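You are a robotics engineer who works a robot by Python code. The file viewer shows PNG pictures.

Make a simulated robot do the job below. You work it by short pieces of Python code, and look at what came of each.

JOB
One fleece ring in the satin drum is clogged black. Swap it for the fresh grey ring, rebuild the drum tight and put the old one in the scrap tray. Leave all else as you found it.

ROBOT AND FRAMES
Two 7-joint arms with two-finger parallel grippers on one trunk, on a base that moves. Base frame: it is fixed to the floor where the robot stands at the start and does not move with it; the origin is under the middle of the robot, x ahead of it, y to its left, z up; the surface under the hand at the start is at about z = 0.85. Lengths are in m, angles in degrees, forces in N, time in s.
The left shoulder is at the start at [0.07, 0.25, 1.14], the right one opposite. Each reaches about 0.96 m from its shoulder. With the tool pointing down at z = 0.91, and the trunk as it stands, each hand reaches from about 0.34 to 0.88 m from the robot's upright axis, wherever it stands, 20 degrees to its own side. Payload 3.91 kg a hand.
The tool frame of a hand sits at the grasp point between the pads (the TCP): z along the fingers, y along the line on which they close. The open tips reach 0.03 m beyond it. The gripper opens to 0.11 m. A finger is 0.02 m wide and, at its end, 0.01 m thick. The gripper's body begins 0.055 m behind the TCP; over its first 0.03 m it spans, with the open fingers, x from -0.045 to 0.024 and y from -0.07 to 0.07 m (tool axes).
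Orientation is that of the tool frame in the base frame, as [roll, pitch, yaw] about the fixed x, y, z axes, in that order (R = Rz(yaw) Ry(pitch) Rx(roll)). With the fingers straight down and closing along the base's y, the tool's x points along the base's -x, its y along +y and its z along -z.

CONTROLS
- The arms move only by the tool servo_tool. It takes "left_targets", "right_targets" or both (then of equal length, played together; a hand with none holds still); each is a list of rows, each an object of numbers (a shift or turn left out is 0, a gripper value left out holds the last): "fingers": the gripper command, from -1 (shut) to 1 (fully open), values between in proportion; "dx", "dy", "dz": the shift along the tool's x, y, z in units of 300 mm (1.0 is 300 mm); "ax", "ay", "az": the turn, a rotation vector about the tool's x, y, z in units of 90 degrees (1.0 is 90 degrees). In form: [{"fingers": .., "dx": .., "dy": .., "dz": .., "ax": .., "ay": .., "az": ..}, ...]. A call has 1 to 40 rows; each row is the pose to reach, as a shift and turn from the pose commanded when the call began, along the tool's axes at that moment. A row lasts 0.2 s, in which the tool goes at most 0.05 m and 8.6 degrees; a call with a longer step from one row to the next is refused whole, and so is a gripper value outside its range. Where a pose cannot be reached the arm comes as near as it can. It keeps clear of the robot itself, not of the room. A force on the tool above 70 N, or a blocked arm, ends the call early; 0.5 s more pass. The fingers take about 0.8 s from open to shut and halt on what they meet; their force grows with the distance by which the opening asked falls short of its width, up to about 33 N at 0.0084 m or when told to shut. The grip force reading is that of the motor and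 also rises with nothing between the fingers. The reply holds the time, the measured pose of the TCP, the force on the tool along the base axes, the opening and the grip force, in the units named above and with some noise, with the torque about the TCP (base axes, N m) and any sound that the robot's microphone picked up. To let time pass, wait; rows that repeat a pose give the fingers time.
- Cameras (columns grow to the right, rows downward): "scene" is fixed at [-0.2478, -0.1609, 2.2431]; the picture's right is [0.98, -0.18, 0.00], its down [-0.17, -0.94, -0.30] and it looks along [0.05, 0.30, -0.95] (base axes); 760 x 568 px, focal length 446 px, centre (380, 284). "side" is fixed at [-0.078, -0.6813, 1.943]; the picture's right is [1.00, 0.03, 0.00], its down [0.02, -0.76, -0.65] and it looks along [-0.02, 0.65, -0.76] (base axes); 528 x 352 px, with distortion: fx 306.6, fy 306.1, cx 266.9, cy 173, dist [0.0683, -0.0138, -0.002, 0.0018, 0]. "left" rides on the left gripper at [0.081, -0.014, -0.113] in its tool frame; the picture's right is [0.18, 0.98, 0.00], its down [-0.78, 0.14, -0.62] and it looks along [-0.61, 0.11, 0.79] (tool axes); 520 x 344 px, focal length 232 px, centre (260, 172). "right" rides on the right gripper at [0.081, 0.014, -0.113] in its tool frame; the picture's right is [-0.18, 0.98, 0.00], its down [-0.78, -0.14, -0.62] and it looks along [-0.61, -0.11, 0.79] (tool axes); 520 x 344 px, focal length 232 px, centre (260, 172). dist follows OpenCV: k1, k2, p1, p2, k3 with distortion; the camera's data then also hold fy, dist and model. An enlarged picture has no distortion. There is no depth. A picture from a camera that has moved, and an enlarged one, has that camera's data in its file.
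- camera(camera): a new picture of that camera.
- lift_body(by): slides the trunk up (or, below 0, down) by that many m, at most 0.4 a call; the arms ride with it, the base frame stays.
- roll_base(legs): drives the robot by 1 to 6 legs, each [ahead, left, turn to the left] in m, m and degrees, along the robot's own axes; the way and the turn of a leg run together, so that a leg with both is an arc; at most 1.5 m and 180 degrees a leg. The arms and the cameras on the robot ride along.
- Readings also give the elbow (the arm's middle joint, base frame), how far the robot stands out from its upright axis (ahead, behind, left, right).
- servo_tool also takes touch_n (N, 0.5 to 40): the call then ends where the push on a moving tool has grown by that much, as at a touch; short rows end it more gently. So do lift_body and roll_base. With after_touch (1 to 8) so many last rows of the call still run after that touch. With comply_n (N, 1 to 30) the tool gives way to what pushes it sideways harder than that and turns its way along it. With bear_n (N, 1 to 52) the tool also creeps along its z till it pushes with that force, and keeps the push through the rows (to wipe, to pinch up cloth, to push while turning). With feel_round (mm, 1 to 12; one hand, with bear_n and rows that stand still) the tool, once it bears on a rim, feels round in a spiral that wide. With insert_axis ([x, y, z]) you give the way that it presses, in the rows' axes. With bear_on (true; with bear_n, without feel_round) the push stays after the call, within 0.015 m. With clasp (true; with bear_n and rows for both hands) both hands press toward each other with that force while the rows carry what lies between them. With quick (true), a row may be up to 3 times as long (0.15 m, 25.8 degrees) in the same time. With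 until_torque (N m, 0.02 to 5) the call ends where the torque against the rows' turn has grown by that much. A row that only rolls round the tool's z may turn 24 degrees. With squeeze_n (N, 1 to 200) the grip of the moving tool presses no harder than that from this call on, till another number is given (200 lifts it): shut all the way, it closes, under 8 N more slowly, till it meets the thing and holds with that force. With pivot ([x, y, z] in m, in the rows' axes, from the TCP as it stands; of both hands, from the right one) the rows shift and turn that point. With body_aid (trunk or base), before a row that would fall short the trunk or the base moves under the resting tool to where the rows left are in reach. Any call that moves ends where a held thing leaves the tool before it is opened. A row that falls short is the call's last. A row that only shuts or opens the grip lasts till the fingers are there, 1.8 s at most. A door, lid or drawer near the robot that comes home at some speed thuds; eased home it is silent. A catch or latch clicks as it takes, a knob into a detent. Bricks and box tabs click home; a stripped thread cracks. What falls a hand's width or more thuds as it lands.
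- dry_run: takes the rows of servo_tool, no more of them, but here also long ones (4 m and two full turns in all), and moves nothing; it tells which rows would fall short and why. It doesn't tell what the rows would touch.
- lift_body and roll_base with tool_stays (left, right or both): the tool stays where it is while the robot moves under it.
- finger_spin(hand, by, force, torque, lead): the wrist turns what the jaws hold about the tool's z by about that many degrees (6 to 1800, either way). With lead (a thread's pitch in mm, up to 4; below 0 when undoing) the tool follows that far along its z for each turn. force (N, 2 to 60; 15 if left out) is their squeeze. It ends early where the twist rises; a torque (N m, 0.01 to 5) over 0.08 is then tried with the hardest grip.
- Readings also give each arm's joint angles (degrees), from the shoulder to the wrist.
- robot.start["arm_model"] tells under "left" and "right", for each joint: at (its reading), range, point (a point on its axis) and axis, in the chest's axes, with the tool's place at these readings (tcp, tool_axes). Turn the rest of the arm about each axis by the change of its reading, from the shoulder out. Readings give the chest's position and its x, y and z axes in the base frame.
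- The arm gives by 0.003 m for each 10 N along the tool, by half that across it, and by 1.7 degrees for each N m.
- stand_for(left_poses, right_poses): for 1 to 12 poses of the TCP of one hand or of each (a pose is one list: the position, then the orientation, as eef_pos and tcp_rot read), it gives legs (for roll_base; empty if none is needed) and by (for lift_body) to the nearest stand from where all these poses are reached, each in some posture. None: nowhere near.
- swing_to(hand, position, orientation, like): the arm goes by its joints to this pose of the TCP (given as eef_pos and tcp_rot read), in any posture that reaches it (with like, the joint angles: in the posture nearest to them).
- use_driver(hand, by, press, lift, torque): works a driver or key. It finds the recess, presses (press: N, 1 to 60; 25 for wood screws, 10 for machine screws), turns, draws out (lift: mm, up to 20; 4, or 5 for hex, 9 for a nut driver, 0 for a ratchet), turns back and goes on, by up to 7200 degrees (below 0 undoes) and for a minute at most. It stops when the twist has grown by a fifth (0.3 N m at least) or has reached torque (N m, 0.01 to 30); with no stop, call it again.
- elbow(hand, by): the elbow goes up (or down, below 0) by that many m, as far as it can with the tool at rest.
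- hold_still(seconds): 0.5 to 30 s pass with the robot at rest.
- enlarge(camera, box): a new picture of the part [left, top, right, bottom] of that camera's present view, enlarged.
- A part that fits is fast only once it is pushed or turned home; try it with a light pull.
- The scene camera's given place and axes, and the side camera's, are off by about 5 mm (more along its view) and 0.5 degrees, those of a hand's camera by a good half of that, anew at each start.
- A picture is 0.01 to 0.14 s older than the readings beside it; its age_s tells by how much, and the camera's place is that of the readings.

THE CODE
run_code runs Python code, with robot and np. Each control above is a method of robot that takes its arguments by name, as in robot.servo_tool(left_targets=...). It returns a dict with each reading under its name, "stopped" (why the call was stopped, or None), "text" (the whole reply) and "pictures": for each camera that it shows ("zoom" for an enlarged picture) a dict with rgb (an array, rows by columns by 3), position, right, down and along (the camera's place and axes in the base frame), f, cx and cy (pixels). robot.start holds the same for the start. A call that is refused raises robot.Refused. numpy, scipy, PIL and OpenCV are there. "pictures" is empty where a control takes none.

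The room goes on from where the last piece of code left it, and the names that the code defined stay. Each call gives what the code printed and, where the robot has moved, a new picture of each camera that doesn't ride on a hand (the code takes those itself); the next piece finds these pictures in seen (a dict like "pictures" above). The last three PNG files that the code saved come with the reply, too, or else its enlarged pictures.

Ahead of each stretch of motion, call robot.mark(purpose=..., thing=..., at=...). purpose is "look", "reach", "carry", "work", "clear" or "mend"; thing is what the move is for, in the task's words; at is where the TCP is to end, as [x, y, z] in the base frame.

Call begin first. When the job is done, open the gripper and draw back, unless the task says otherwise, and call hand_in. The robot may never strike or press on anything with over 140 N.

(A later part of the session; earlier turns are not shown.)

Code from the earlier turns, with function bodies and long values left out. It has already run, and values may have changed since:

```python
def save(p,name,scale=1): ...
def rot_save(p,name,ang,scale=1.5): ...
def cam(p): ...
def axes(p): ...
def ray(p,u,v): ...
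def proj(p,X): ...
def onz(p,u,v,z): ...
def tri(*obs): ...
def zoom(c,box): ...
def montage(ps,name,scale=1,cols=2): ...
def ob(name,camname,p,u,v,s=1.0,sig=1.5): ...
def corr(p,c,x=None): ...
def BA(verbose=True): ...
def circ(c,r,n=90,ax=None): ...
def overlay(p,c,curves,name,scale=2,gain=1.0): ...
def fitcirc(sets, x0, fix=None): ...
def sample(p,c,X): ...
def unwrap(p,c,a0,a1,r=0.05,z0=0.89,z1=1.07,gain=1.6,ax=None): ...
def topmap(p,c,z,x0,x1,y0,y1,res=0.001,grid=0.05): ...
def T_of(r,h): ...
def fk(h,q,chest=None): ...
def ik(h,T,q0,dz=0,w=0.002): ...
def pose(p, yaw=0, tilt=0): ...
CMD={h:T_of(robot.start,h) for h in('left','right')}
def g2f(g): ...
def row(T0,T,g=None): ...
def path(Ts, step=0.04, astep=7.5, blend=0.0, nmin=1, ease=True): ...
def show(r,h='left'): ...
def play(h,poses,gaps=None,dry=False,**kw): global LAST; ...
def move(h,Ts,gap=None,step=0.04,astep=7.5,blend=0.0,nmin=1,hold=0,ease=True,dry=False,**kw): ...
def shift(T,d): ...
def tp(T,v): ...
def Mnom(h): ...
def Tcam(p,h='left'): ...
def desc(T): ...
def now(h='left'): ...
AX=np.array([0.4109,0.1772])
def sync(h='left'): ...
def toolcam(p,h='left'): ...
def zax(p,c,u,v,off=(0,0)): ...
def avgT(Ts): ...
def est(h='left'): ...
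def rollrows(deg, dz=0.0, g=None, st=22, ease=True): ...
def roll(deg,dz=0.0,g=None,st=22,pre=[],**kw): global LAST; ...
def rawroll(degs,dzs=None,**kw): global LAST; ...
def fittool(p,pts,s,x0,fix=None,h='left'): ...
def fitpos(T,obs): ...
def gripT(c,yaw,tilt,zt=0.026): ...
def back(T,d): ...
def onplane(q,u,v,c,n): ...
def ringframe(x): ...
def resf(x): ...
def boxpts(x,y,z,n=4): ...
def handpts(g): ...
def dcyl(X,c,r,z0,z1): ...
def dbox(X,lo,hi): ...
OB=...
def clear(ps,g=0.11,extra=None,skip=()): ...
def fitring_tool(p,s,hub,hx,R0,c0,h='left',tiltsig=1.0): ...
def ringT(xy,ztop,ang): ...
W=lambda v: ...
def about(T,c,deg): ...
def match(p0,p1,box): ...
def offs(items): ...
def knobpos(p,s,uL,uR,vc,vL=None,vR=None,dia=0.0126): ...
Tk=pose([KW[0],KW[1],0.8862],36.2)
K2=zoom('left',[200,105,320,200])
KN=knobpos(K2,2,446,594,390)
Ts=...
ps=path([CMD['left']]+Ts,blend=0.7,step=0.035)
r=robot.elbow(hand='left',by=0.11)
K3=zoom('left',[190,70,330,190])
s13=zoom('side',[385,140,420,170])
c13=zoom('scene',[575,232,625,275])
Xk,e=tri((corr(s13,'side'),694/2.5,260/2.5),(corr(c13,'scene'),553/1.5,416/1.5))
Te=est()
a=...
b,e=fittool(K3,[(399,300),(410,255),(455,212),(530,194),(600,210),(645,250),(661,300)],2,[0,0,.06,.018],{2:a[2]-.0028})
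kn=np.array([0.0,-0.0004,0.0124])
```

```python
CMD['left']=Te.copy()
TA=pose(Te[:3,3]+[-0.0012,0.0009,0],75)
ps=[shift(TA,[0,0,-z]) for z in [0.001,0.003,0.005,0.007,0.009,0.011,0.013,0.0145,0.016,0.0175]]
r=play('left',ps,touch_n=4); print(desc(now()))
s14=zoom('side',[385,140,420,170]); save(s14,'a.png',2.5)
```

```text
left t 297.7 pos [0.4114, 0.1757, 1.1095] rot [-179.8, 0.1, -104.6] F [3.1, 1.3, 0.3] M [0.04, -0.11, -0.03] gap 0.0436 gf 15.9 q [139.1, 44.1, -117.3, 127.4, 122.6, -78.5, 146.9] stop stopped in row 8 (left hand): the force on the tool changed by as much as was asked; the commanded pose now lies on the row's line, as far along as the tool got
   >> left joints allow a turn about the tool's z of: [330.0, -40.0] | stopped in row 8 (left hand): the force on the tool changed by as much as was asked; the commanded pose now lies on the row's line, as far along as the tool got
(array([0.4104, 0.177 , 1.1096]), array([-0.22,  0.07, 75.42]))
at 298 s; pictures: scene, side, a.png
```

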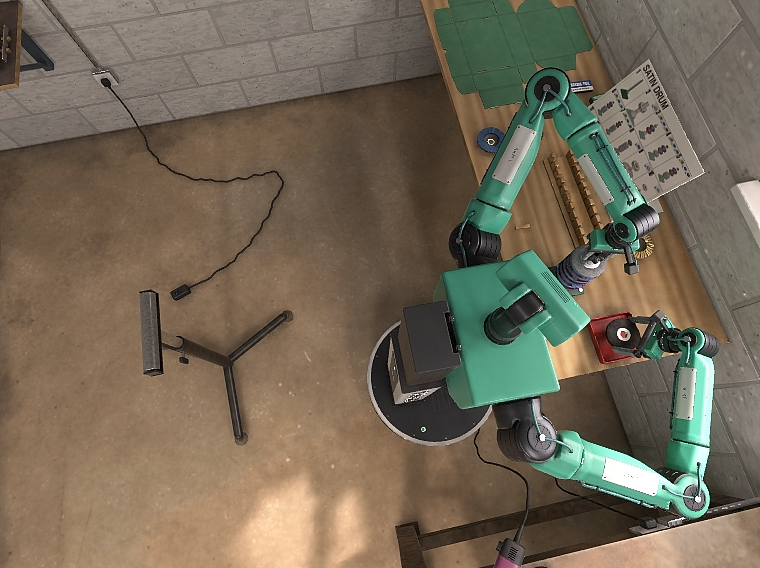

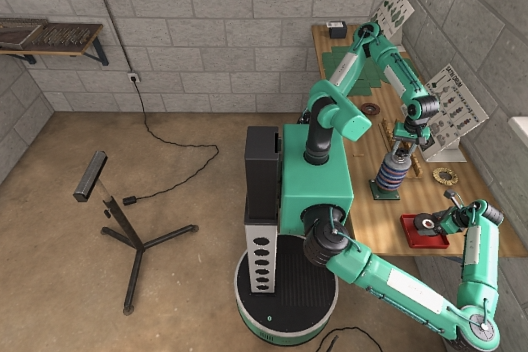

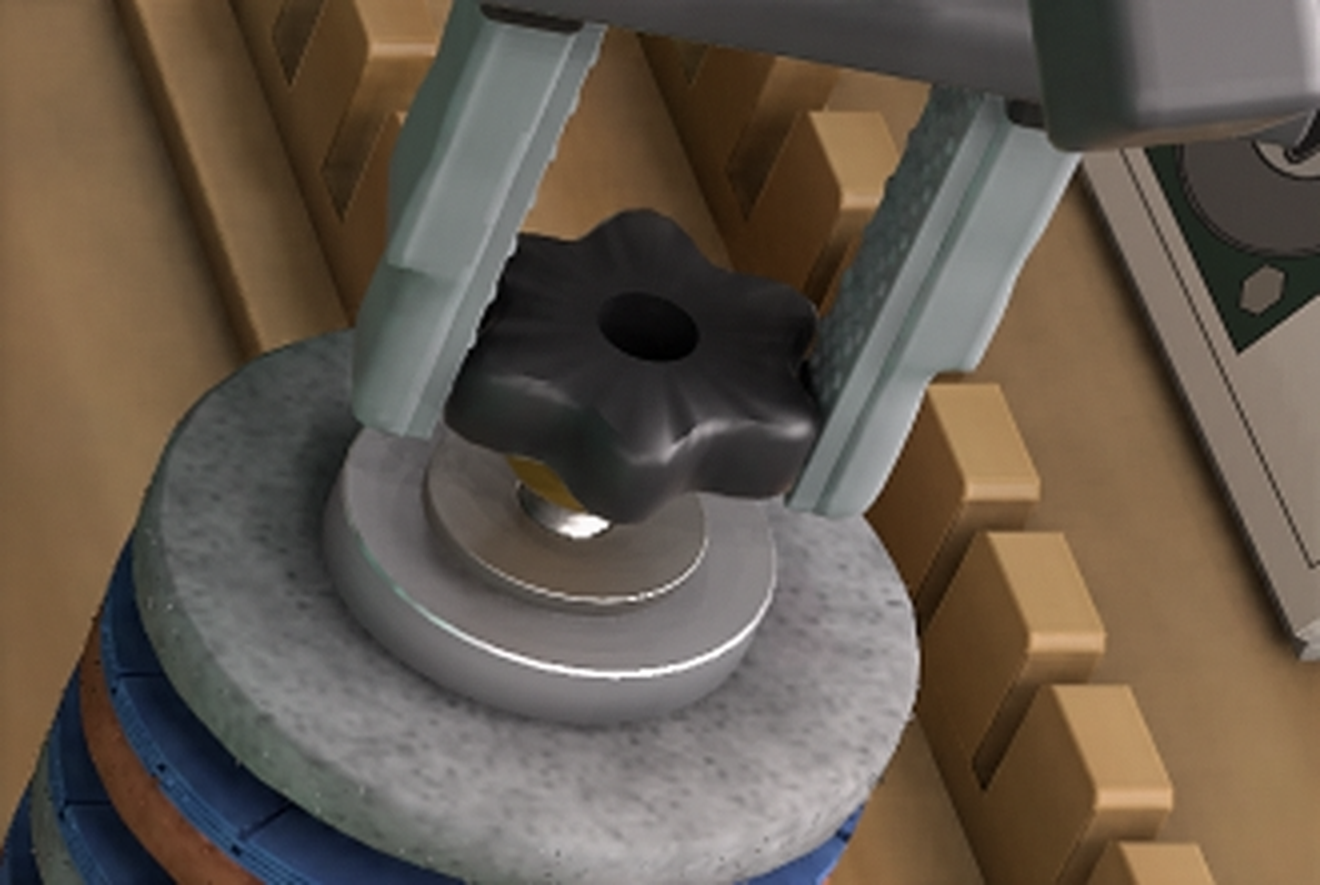

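```python
print(zax(s14,'side',648/2.5,326/2.5))
CMD['left']=est()
robot.mark(purpose='work',thing='star knob: screw it down tight',at=[*AX,1.101])
T1_=pose(CMD['left'][:3,3]+[0.0004,0.0002,-0.001],75.2)
r=play('left',[T1_])
r=roll(-300,-0.0015,st=20,until_torque=0.45); print(r['left_elbow'],desc(now()))
s15=zoom('side',[385,140,420,170]); save(s15,'a.png',2); K4=zoom('left',[190,70,330,190]); save(K4,'b.png',1.5)
```

```text
[0.4107 0.1773 1.097 ]
left t 298.2 pos [0.4114, 0.1757, 1.1095] rot [-179.7, -0.1, -104.9] F [2.2, -0.8, 1.4] M [-0.04, -0.21, 0.03] gap 0.0436 gf 15.5 q [139.0, 44.2, -117.2, 127.3, 122.5, -78.6, 146.5] stop None
   >> left joints allow a turn about the tool's z of: [330.0, -40.0]
left t 301.8 pos [0.4126, 0.1757, 1.1076] rot [-179.9, 0.1, -44.9] F [6.3, -2.1, 0.5] M [-0.01, -0.02, 0.07] gap 0.0436 gf 15.4 q [104.7, 47.5, -78.3, 127.4, 111.7, -101.4, -141.9] stop None
   >> left joints allow a turn about the tool's z of: [30.0, -340.0]
[0.3452, 0.5294, 1.2205] (array([0.4118, 0.1764, 1.1082]), array([ -0.02,  -0.08, 134.98]))
at 302 s; pictures: scene, side, a.png, b.png
```

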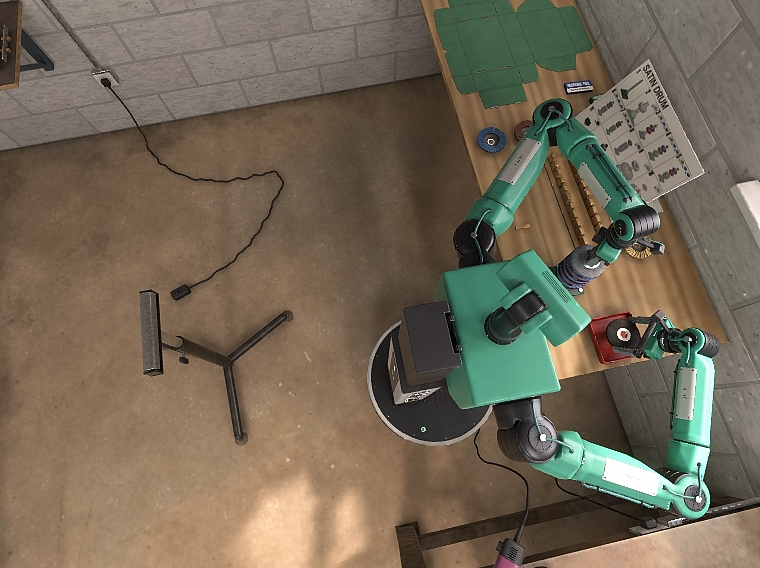

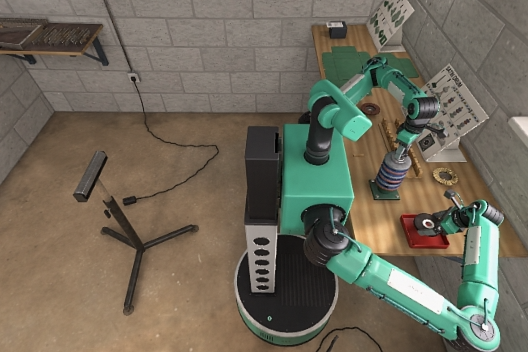

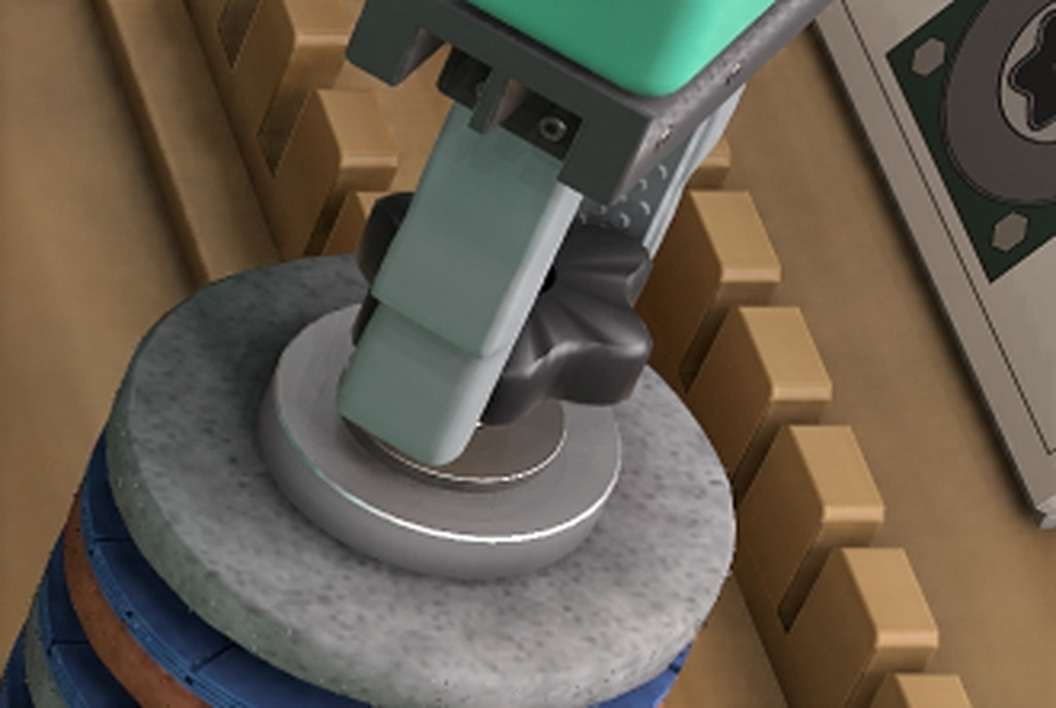

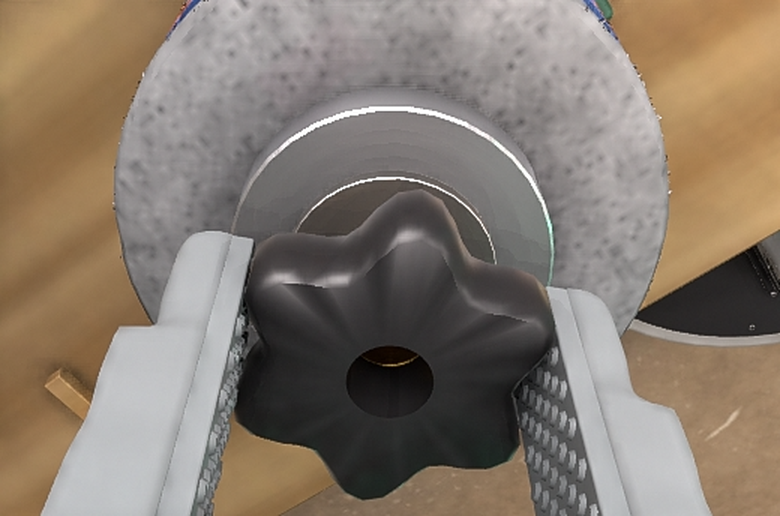

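```python
def windback(deg,dxy=(0,0)):
    r=roll(deg,0.0,g=0.06,st=23,pre=[dict(fingers=g2f(0.06))]); return r
def stroke(deg,sq=18,tq=0.45,st=20,dxy=None):
    T=CMD['left'] if dxy is None else shift(CMD['left'],[*dxy,0])
    play('left',[T]*(4 if dxy is None else 5),([] if dxy is None else [0.06])+[0.0]*4,squeeze_n=sq)
    return roll(-deg,-deg/360*0.00175,st=st,until_torque=tq)
r=windback(300); print(r['left_elbow'],desc(now()))
s15=zoom('side',[385,140,420,170]); save(s15,'a.png',2); K4=zoom('left',[200,105,320,200]); save(K4,'b.png',2)
```

```text
left t 306.2 pos [0.4117, 0.1764, 1.107] rot [179.5, -0.3, -104.9] F [-0.1, 0.0, -0.9] M [-0.06, 0.02, 0.02] gap 0.0604 gf 0.1 q [136.8, 44.8, -115.4, 127.1, 121.9, -79.8, 147.1] stop None
   >> left joints allow a turn about the tool's z of: [330.0, -40.0]
[0.2777, 0.5181, 1.3554] (array([0.4121, 0.1762, 1.107 ]), array([ 0.51,  0.36, 75.04]))
at 306 s; pictures: scene, side, a.png, b.png
```

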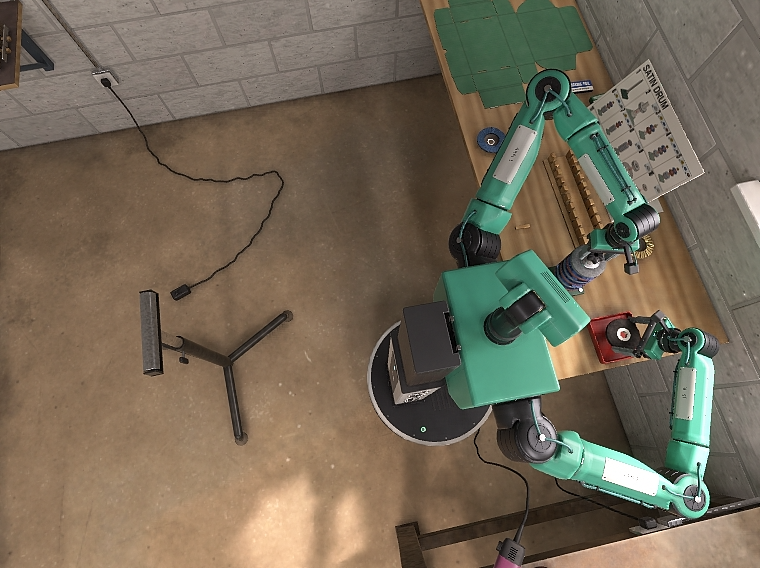

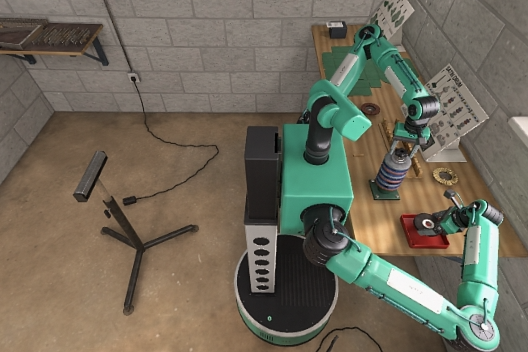

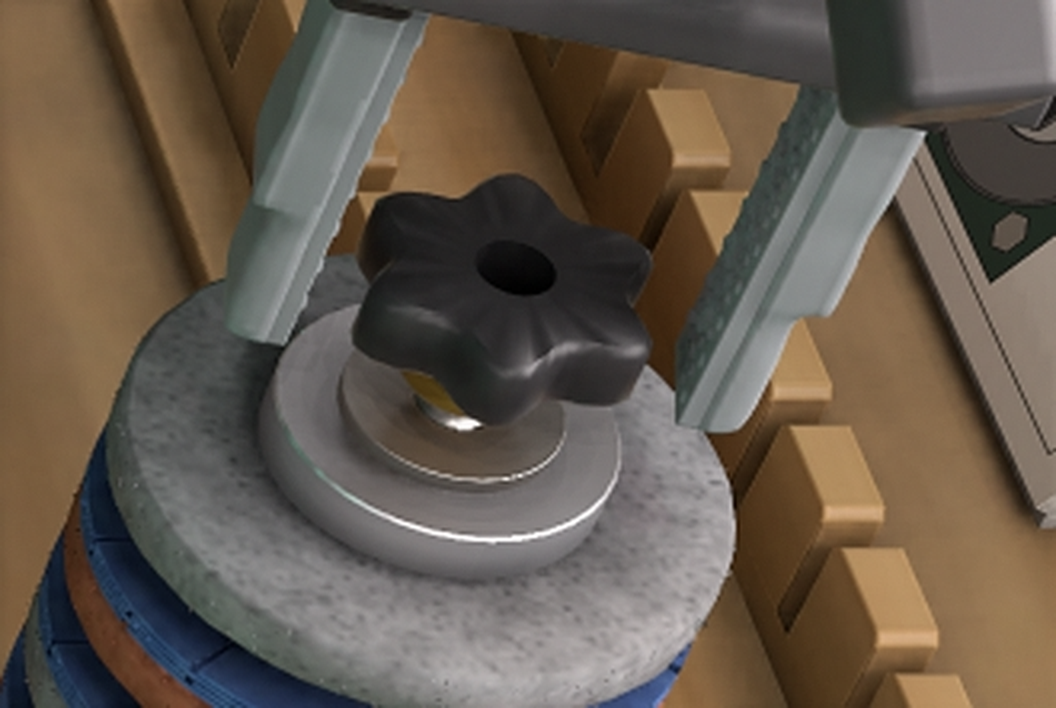

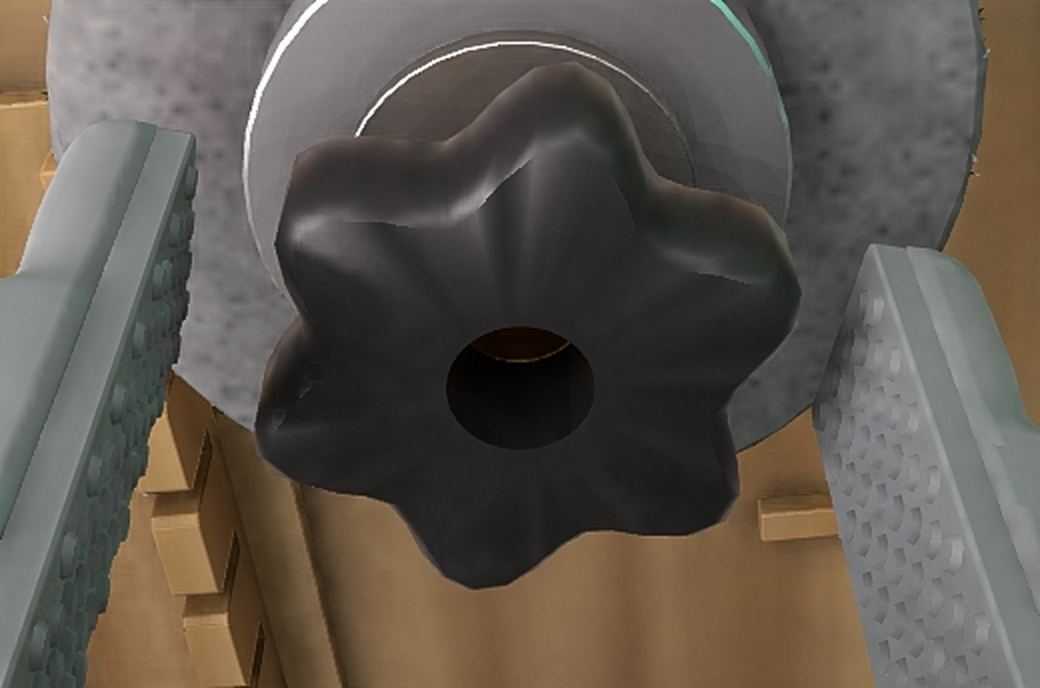

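```python
print(zax(s15,'side',516/2,267/2))
Te=est(); CMD['left']=Te.copy()
Tv=pose(Te[:3,3],75.0); Tv[:3,3]+=Te[:3,2]*0.015-Tv[:3,2]*0.015+np.array([0.0003,0,0.0003])
play('left',[Tv]*5,[0.06]+[0.0]*4,squeeze_n=18)
r=roll(-300,-0.00146,st=20,until_torque=0.45)
for i in range(2):
    if r['stopped']: break
    windback(300)
    r=stroke(300)
print(r['left_elbow'],desc(now()))
s15=zoom('side',[385,140,420,170]); save(s15,'a.png',2); K4=zoom('left',[200,105,320,200]); save(K4,'b.png',1.5)
```

```text
[0.4108 0.1773 1.0956]
left t 308.1 pos [0.411, 0.1757, 1.1082] rot [-179.8, 0.3, -105.0] F [-0.1, -1.4, -0.2] M [0.0, 0.01, -0.03] gap 0.0433 gf 15.3 q [137.0, 44.6, -115.3, 127.5, 121.4, -79.7, 147.5] stop None
   >> left joints allow a turn about the tool's z of: [330.0, -40.0]
left t 311.8 pos [0.4131, 0.1761, 1.1058] rot [-179.9, -0.3, -44.9] F [5.5, 1.0, 1.6] M [-0.21, 0.02, 0.07] gap 0.0433 gf 16.0 q [104.0, 47.6, -77.8, 127.8, 110.9, -101.3, -141.5] stop None
   >> left joints allow a turn about the tool's z of: [30.0, -340.0]
left t 316.1 pos [0.4102, 0.1755, 1.1062] rot [-179.9, 0.2, -104.9] F [0.1, 0.6, -0.5] M [0.0, -0.01, -0.02] gap 0.0605 gf 0.0 q [135.4, 45.1, -113.8, 127.8, 120.5, -80.5, 148.5] stop None
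   >> left joints allow a turn about the tool's z of: [330.0, -40.0]
left t 317.6 pos [0.4118, 0.1753, 1.1061] rot [-179.9, 0.1, -104.8] F [3.6, 0.6, -0.2] M [0.04, -0.02, -0.04] gap 0.0433 gf 16.1 q [135.4, 45.2, -113.7, 127.8, 120.4, -80.4, 148.6] stop None
   >> left joints allow a turn about the tool's z of: [330.0, -40.0]
left t 321.3 pos [0.4122, 0.1746, 1.1041] rot [-179.8, -0.2, -45.2] F [1.5, 0.6, -0.1] M [-0.15, 0.02, 0.03] gap 0.0433 gf 15.8 q [103.5, 47.5, -77.9, 127.9, 110.5, -101.3, -141.8] stop None
   >> left joints allow a turn about the tool's z of: [30.0, -340.0]
left t 325.2 pos [0.4103, 0.175, 1.1048] rot [-180.0, 0.3, -104.8] F [0.0, 0.2, -1.3] M [0.02, 0.01, -0.01] gap 0.0603 gf 0.1 q [135.4, 44.9, -113.8, 127.6, 120.6, -80.5, 148.6] stop None
   >> left joints allow a turn about the tool's z of: [330.0, -40.0]
left t 326.9 pos [0.4107, 0.1752, 1.1036] rot [-179.7, 0.2, -105.0] F [-0.2, 1.7, 1.0] M [-0.01, -0.08, -0.01] gap 0.0435 gf 15.9 q [135.3, 45.1, -113.7, 127.7, 120.3, -80.5, 148.3] stop None
   >> left joints allow a turn about the tool's z of: [330.0, -40.0]
left t 330.5 pos [0.4114, 0.1761, 1.1022] rot [-179.9, -0.3, -45.0] F [3.7, 0.2, -0.7] M [-0.24, 0.1, 0.04] gap 0.0435 gf 16.0 q [102.6, 47.6, -77.0, 128.1, 110.3, -101.7, -141.6] stop None
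   >> left joints allow a turn about the tool's z of: [30.0, -340.0]
[0.3438, 0.5341, 1.2125] (array([0.4103, 0.1777, 1.1027]), array([ -0.09,   0.44, 134.85]))
at 330 s; pictures: scene, side, a.png, b.png
```

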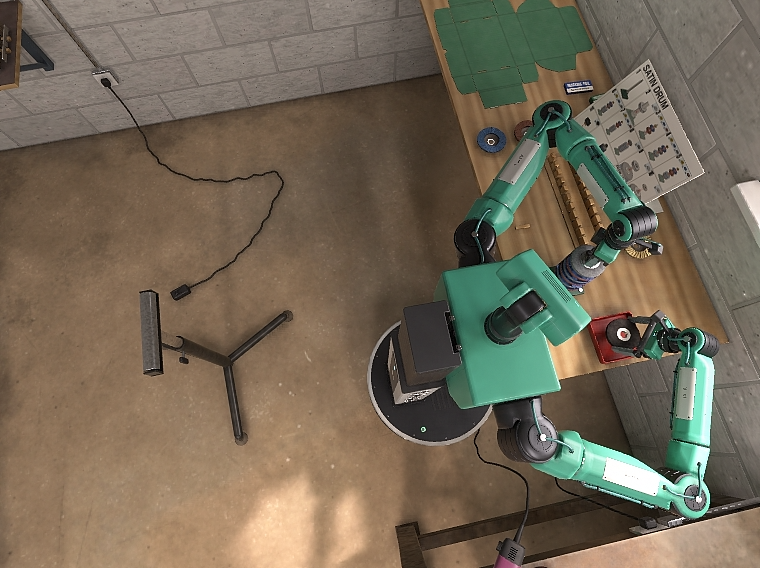

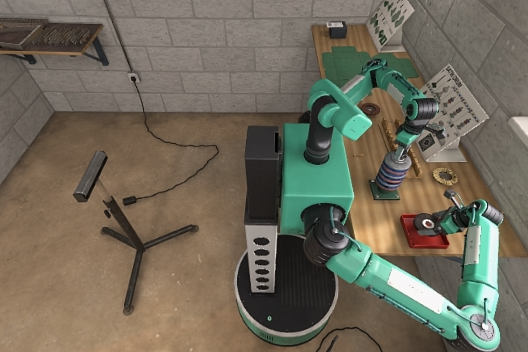

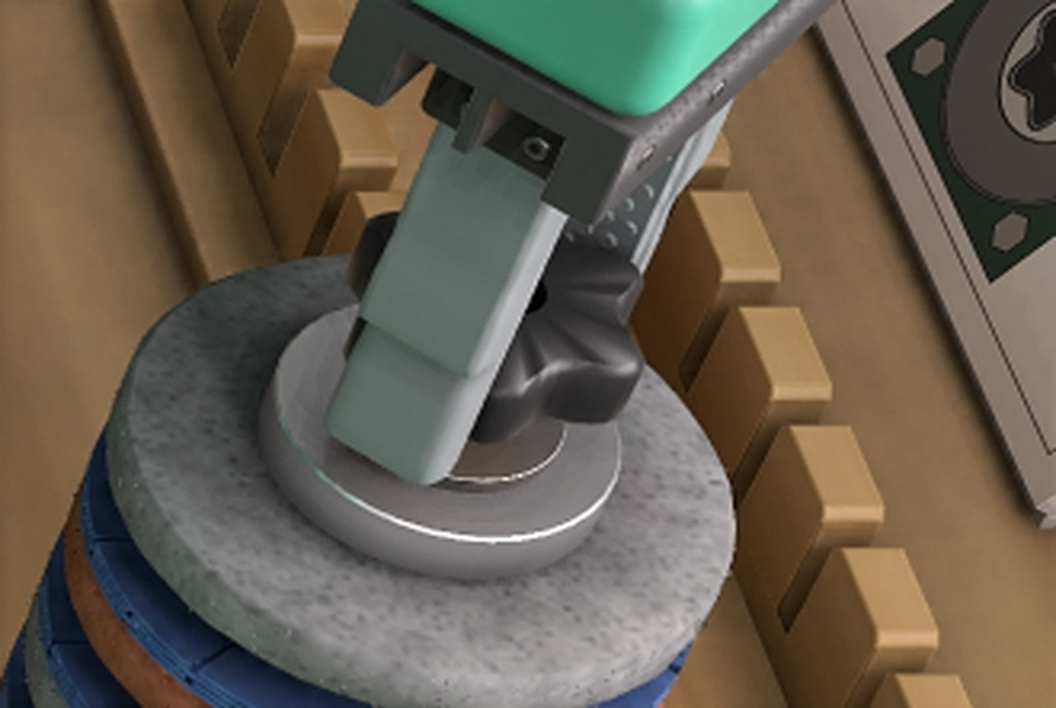

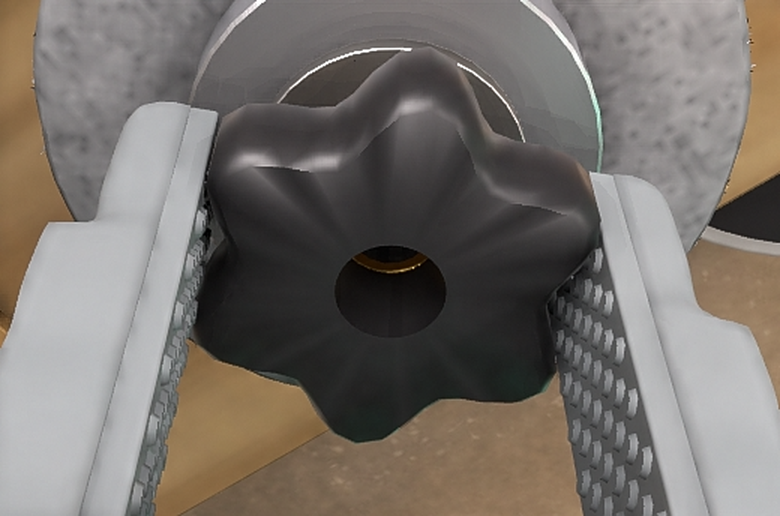

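```python
windback(300)
r=stroke(300)
if not r['stopped']:
    r=windback(300)
    s15=zoom('side',[385,140,420,170]); save(s15,'a.png',2.5); K4=zoom('left',[200,105,320,200]); save(K4,'b.png',2); print(desc(now()))
```

```text
left t 334.3 pos [0.4114, 0.1752, 1.1034] rot [-179.9, 0.3, -104.8] F [-0.6, -0.2, 0.4] M [0.0, 0.02, -0.02] gap 0.0606 gf 0.0 q [133.7, 45.4, -112.6, 127.8, 119.5, -81.0, 149.1] stop None
   >> left joints allow a turn about the tool's z of: [330.0, -40.0]
left t 335.8 pos [0.4114, 0.1749, 1.1034] rot [-179.8, 0.1, -105.1] F [0.9, 0.5, 1.2] M [0.06, 0.03, 0.03] gap 0.0435 gf 16.4 q [134.8, 45.3, -113.6, 127.9, 119.9, -80.4, 148.5] stop None
   >> left joints allow a turn about the tool's z of: [330.0, -40.0]
left t 339.4 pos [0.4112, 0.1756, 1.1025] rot [-179.8, -0.3, -45.0] F [3.1, 0.1, 0.6] M [-0.24, 0.1, 0.07] gap 0.0435 gf 15.9 q [103.1, 47.6, -77.6, 128.1, 110.3, -101.4, -141.5] stop None
   >> left joints allow a turn about the tool's z of: [30.0, -340.0]
left t 343.3 pos [0.4113, 0.1757, 1.1008] rot [-179.7, 0.1, -104.9] F [-0.5, -0.3, -0.9] M [0.02, -0.04, 0.0] gap 0.0604 gf 0.1 q [134.2, 45.5, -113.1, 128.1, 119.5, -80.6, 149.0] stop None
   >> left joints allow a turn about the tool's z of: [330.0, -40.0]
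(array([0.4104, 0.1767, 1.1012]), array([-0.32, -0.08, 75.1 ]))
at 343 s; pictures: scene, side, a.png, b.png
```

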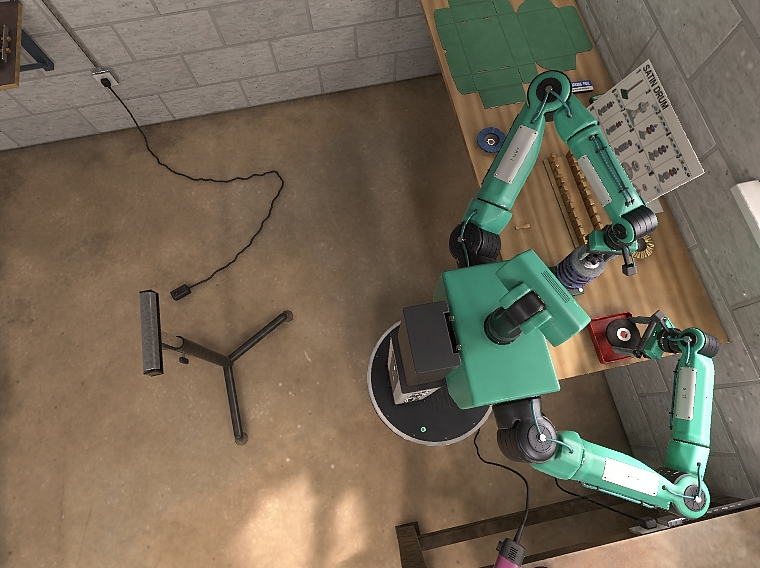

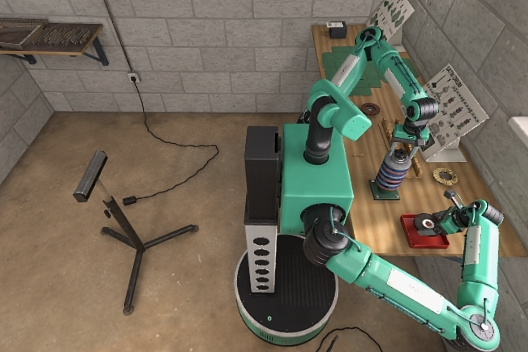

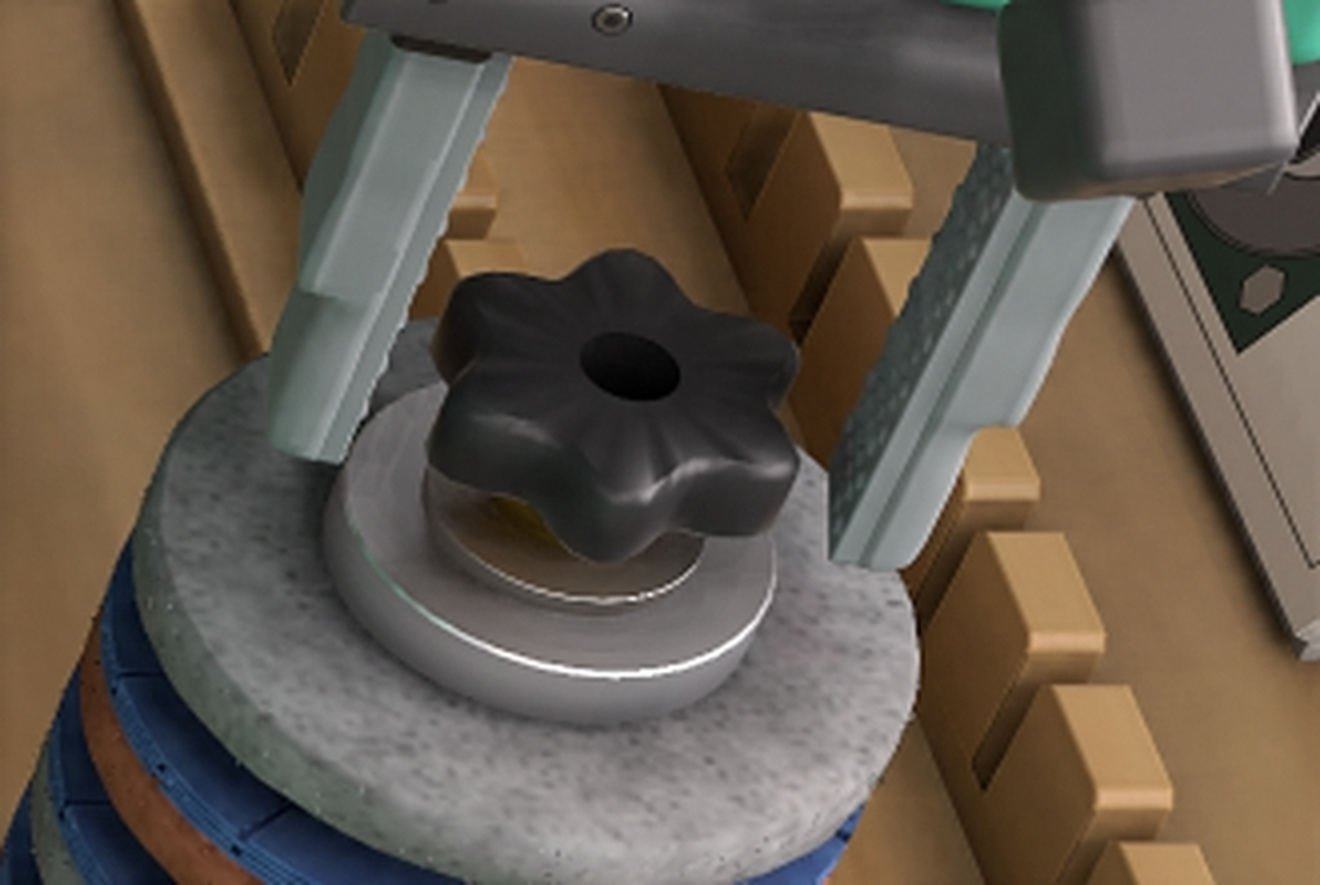

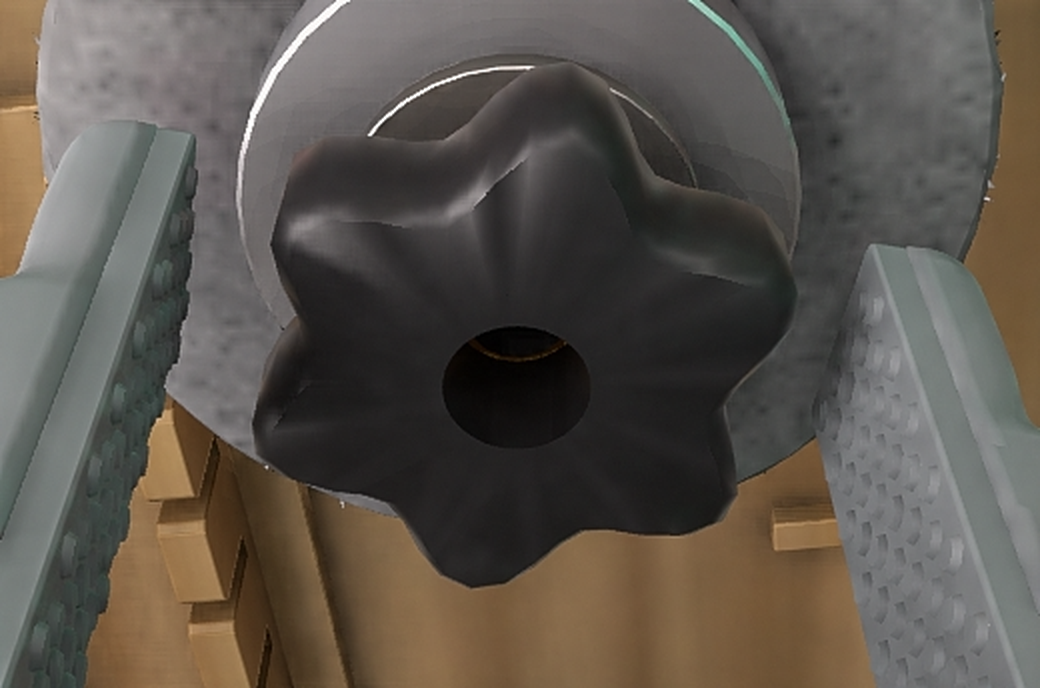

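```python
print(zax(s15,'side',630/2.5,366/2.5))
play('left',[CMD['left']]*4,[0.0]*4,squeeze_n=200)
r=roll(-300,-0.00146,st=9,until_torque=0.5); print(desc(now()))
s15=zoom('side',[385,140,420,170]); save(s15,'a.png',2); K4=zoom('left',[200,105,320,200]); save(K4,'b.png',1.5)
```

```text
[0.4108 0.1773 1.0896]
left t 344.5 pos [0.4115, 0.1755, 1.1011] rot [-179.5, 0.1, -104.8] F [3.1, 1.0, 0.3] M [0.01, 0.01, -0.01] gap 0.043 gf 32.9 q [134.3, 45.6, -113.0, 128.2, 119.4, -80.5, 149.2] stop None
   >> left joints allow a turn about the tool's z of: [330.0, -40.0]
left t 351.8 pos [0.4111, 0.1762, 1.1002] rot [-179.6, -0.2, -44.7] F [2.4, 0.1, 1.6] M [0.09, -0.03, 0.09] gap 0.043 gf 32.6 q [103.1, 47.4, -77.7, 128.0, 110.3, -101.6, -141.3] stop None
   >> left joints allow a turn about the tool's z of: [30.0, -340.0]
(array([0.4116, 0.1791, 1.1006]), array([ -0.39,   0.06, 135.12]))
at 352 s; pictures: scene, side, a.png, b.png
```

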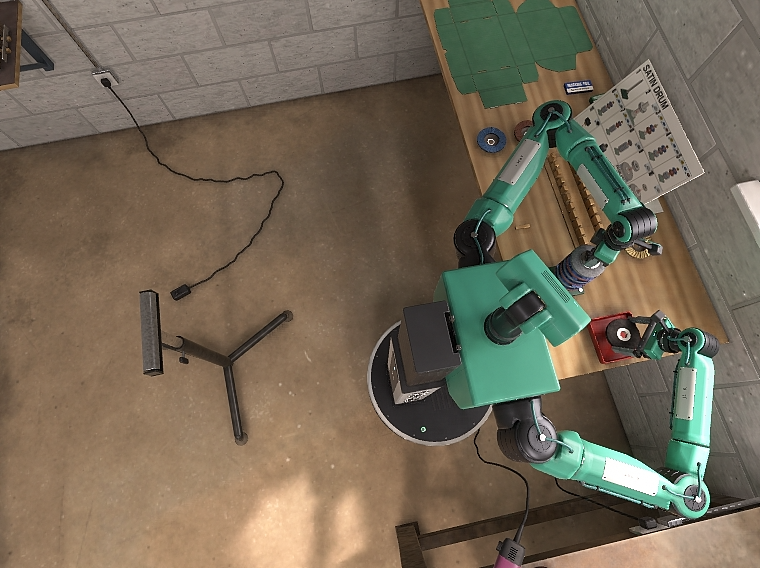

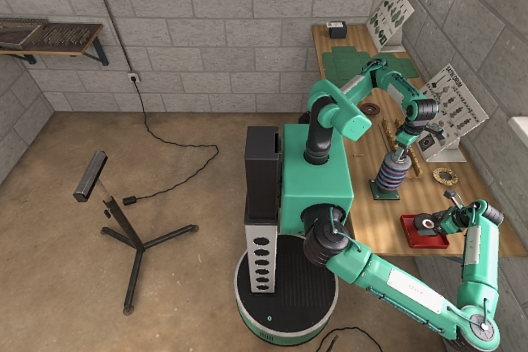

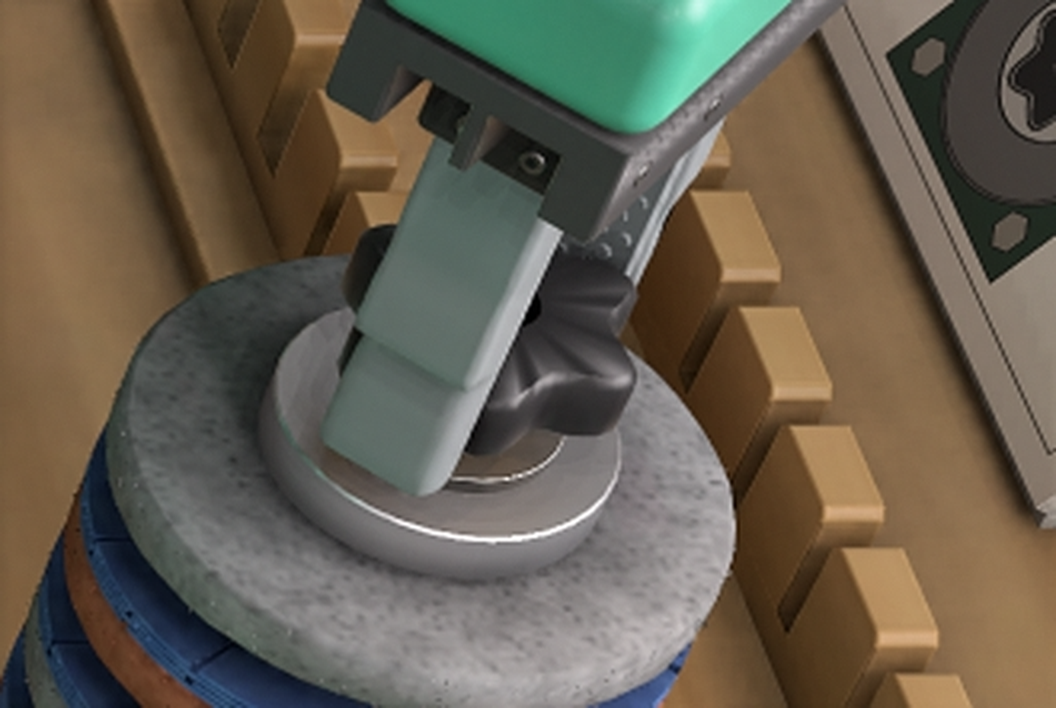

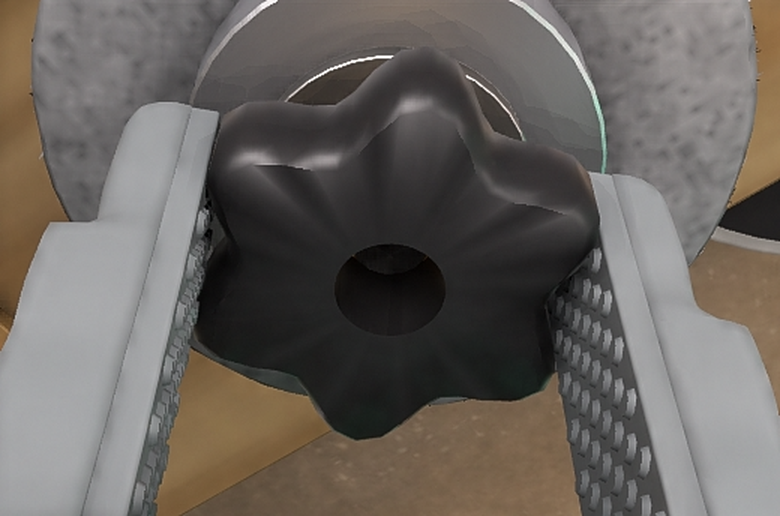

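```python
r=rawroll([-4,-8,-12,-16,-20,-24],until_torque=0.6)
```

```text
left t 353.5 pos [0.4109, 0.1763, 1.1002] rot [-179.7, -0.1, -64.1] F [0.9, 0.9, -0.1] M [0.2, -0.23, -0.55] gap 0.043 gf 32.7 q [101.1, 47.3, -75.7, 128.2, 109.6, -102.6, -160.1] stop stopped in row 6 (left hand): the torque grew by the amount asked; the commanded pose is now the measured one
   >> left joints allow a turn about the tool's z of: [10.0, -360.0] | stopped in row 6 (left hand): the torque grew by the amount asked; the commanded pose is now the measured one
at 354 s; pictures: scene, side
```

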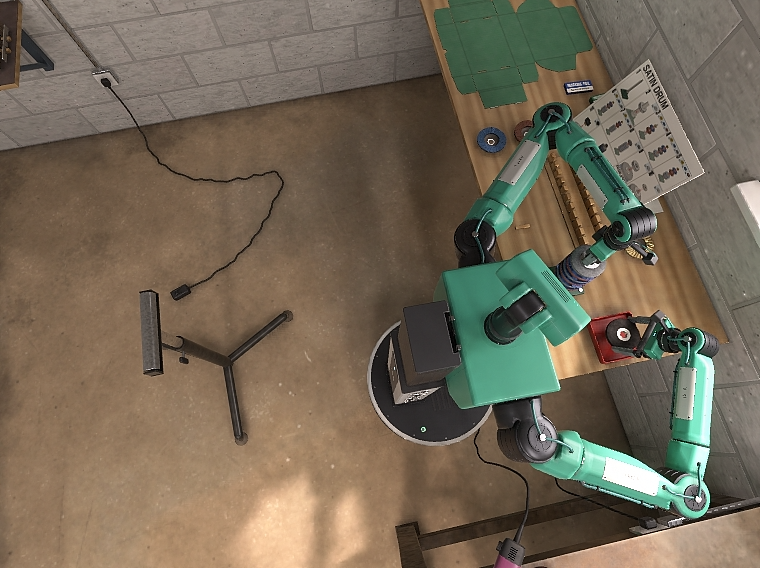

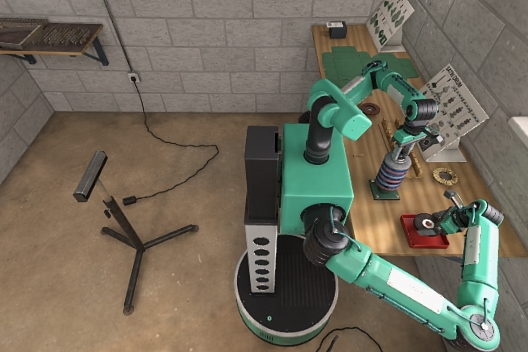

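```python
r=rawroll([-1.5,-3,-4.5,-6,-7.5,-9,-9,-9],until_torque=2.2); print(desc(now()))
K5=zoom('left',[200,105,320,200]); montage([K4,K5],'a.png',1.4)
```

```text
left t 356.0 pos [0.411, 0.1759, 1.1001] rot [-179.8, 0.1, -70.4] F [-1.6, 1.3, 0.1] M [-0.15, -0.07, 1.02] gap 0.0432 gf 33.4 q [100.2, 47.0, -74.8, 128.0, 109.5, -103.3, -166.1] stop None
   >> left joints allow a turn about the tool's z of: [0.0, -360.0]
(array([0.4121, 0.1765, 1.0995]), array([ -0.24,  -0.05, 109.7 ]))
at 356 s; pictures: scene, side, a.png
```

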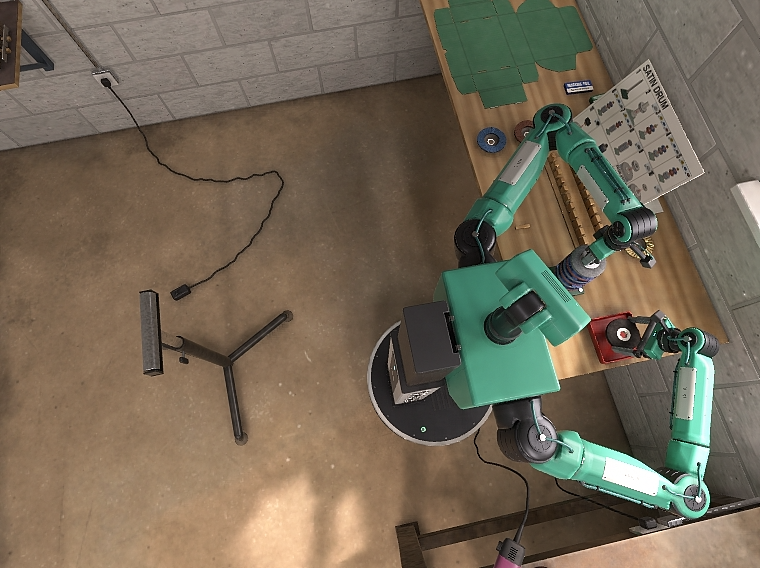

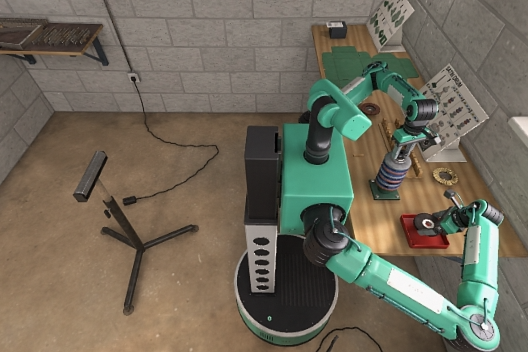

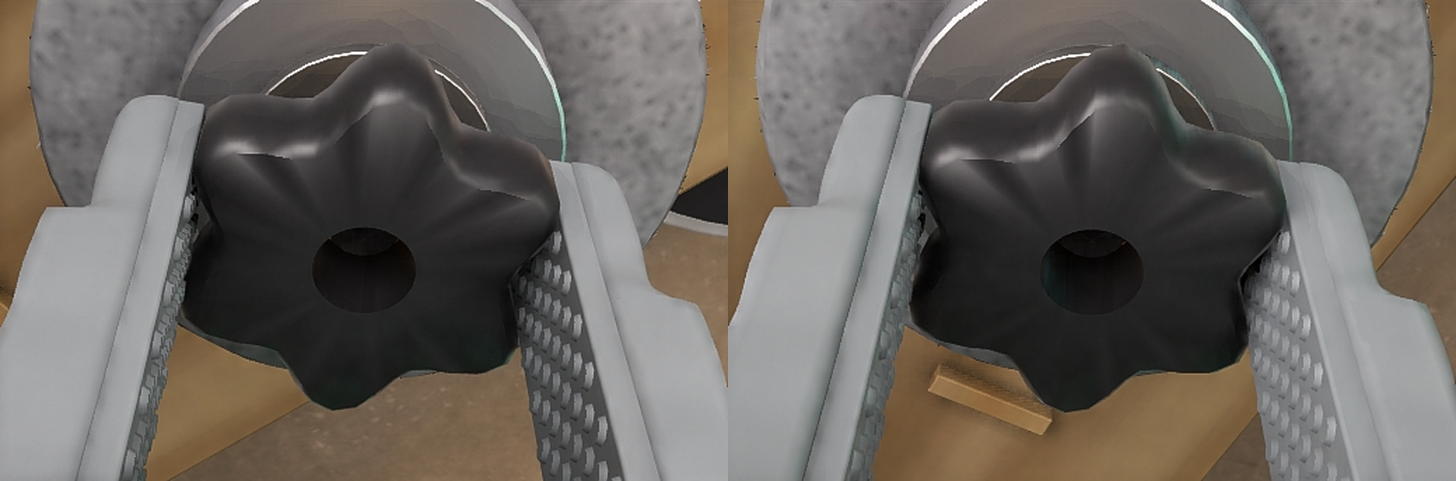

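```python
windback(62.5)
play('left',[CMD['left']]*4,[0.0]*4,squeeze_n=200)
r=rawroll([-2,-4,-6,-8,-10,-12,-12,-12],until_torque=2.0); print(desc(now()))
K6=zoom('left',[200,105,320,200]); montage([K5,K6],'a.png',1.4)
```

```text
left t 357.7 pos [0.4117, 0.1746, 1.0998] rot [-179.7, -0.4, -9.5] F [0.4, 0.1, 0.3] M [0.0, -0.06, 0.01] gap 0.0599 gf 0.1 q [105.6, 47.7, -80.8, 128.1, 110.7, -99.6, -106.6] stop None
   >> left joints allow a turn about the tool's z of: [70.0, -310.0]
left t 358.9 pos [0.4115, 0.1756, 1.1009] rot [-179.7, -0.1, -9.3] F [-0.1, 3.5, 0.2] M [-0.57, 0.02, 0.46] gap 0.0432 gf 32.9 q [105.6, 47.8, -80.7, 127.9, 110.9, -99.8, -106.6] stop None
   >> left joints allow a turn about the tool's z of: [70.0, -310.0]
left t 360.6 pos [0.4114, 0.1756, 1.1009] rot [-179.9, -0.1, -19.5] F [0.5, 0.7, 0.6] M [0.08, -0.1, 1.25] gap 0.0456 gf 33.7 q [105.0, 47.9, -80.2, 128.1, 110.6, -99.8, -116.6] stop None
   >> left joints allow a turn about the tool's z of: [50.0, -320.0]
(array([0.4105, 0.1776, 1.1007]), array([ -0.06,   0.26, 160.44]))
at 361 s; pictures: scene, side, a.png
```

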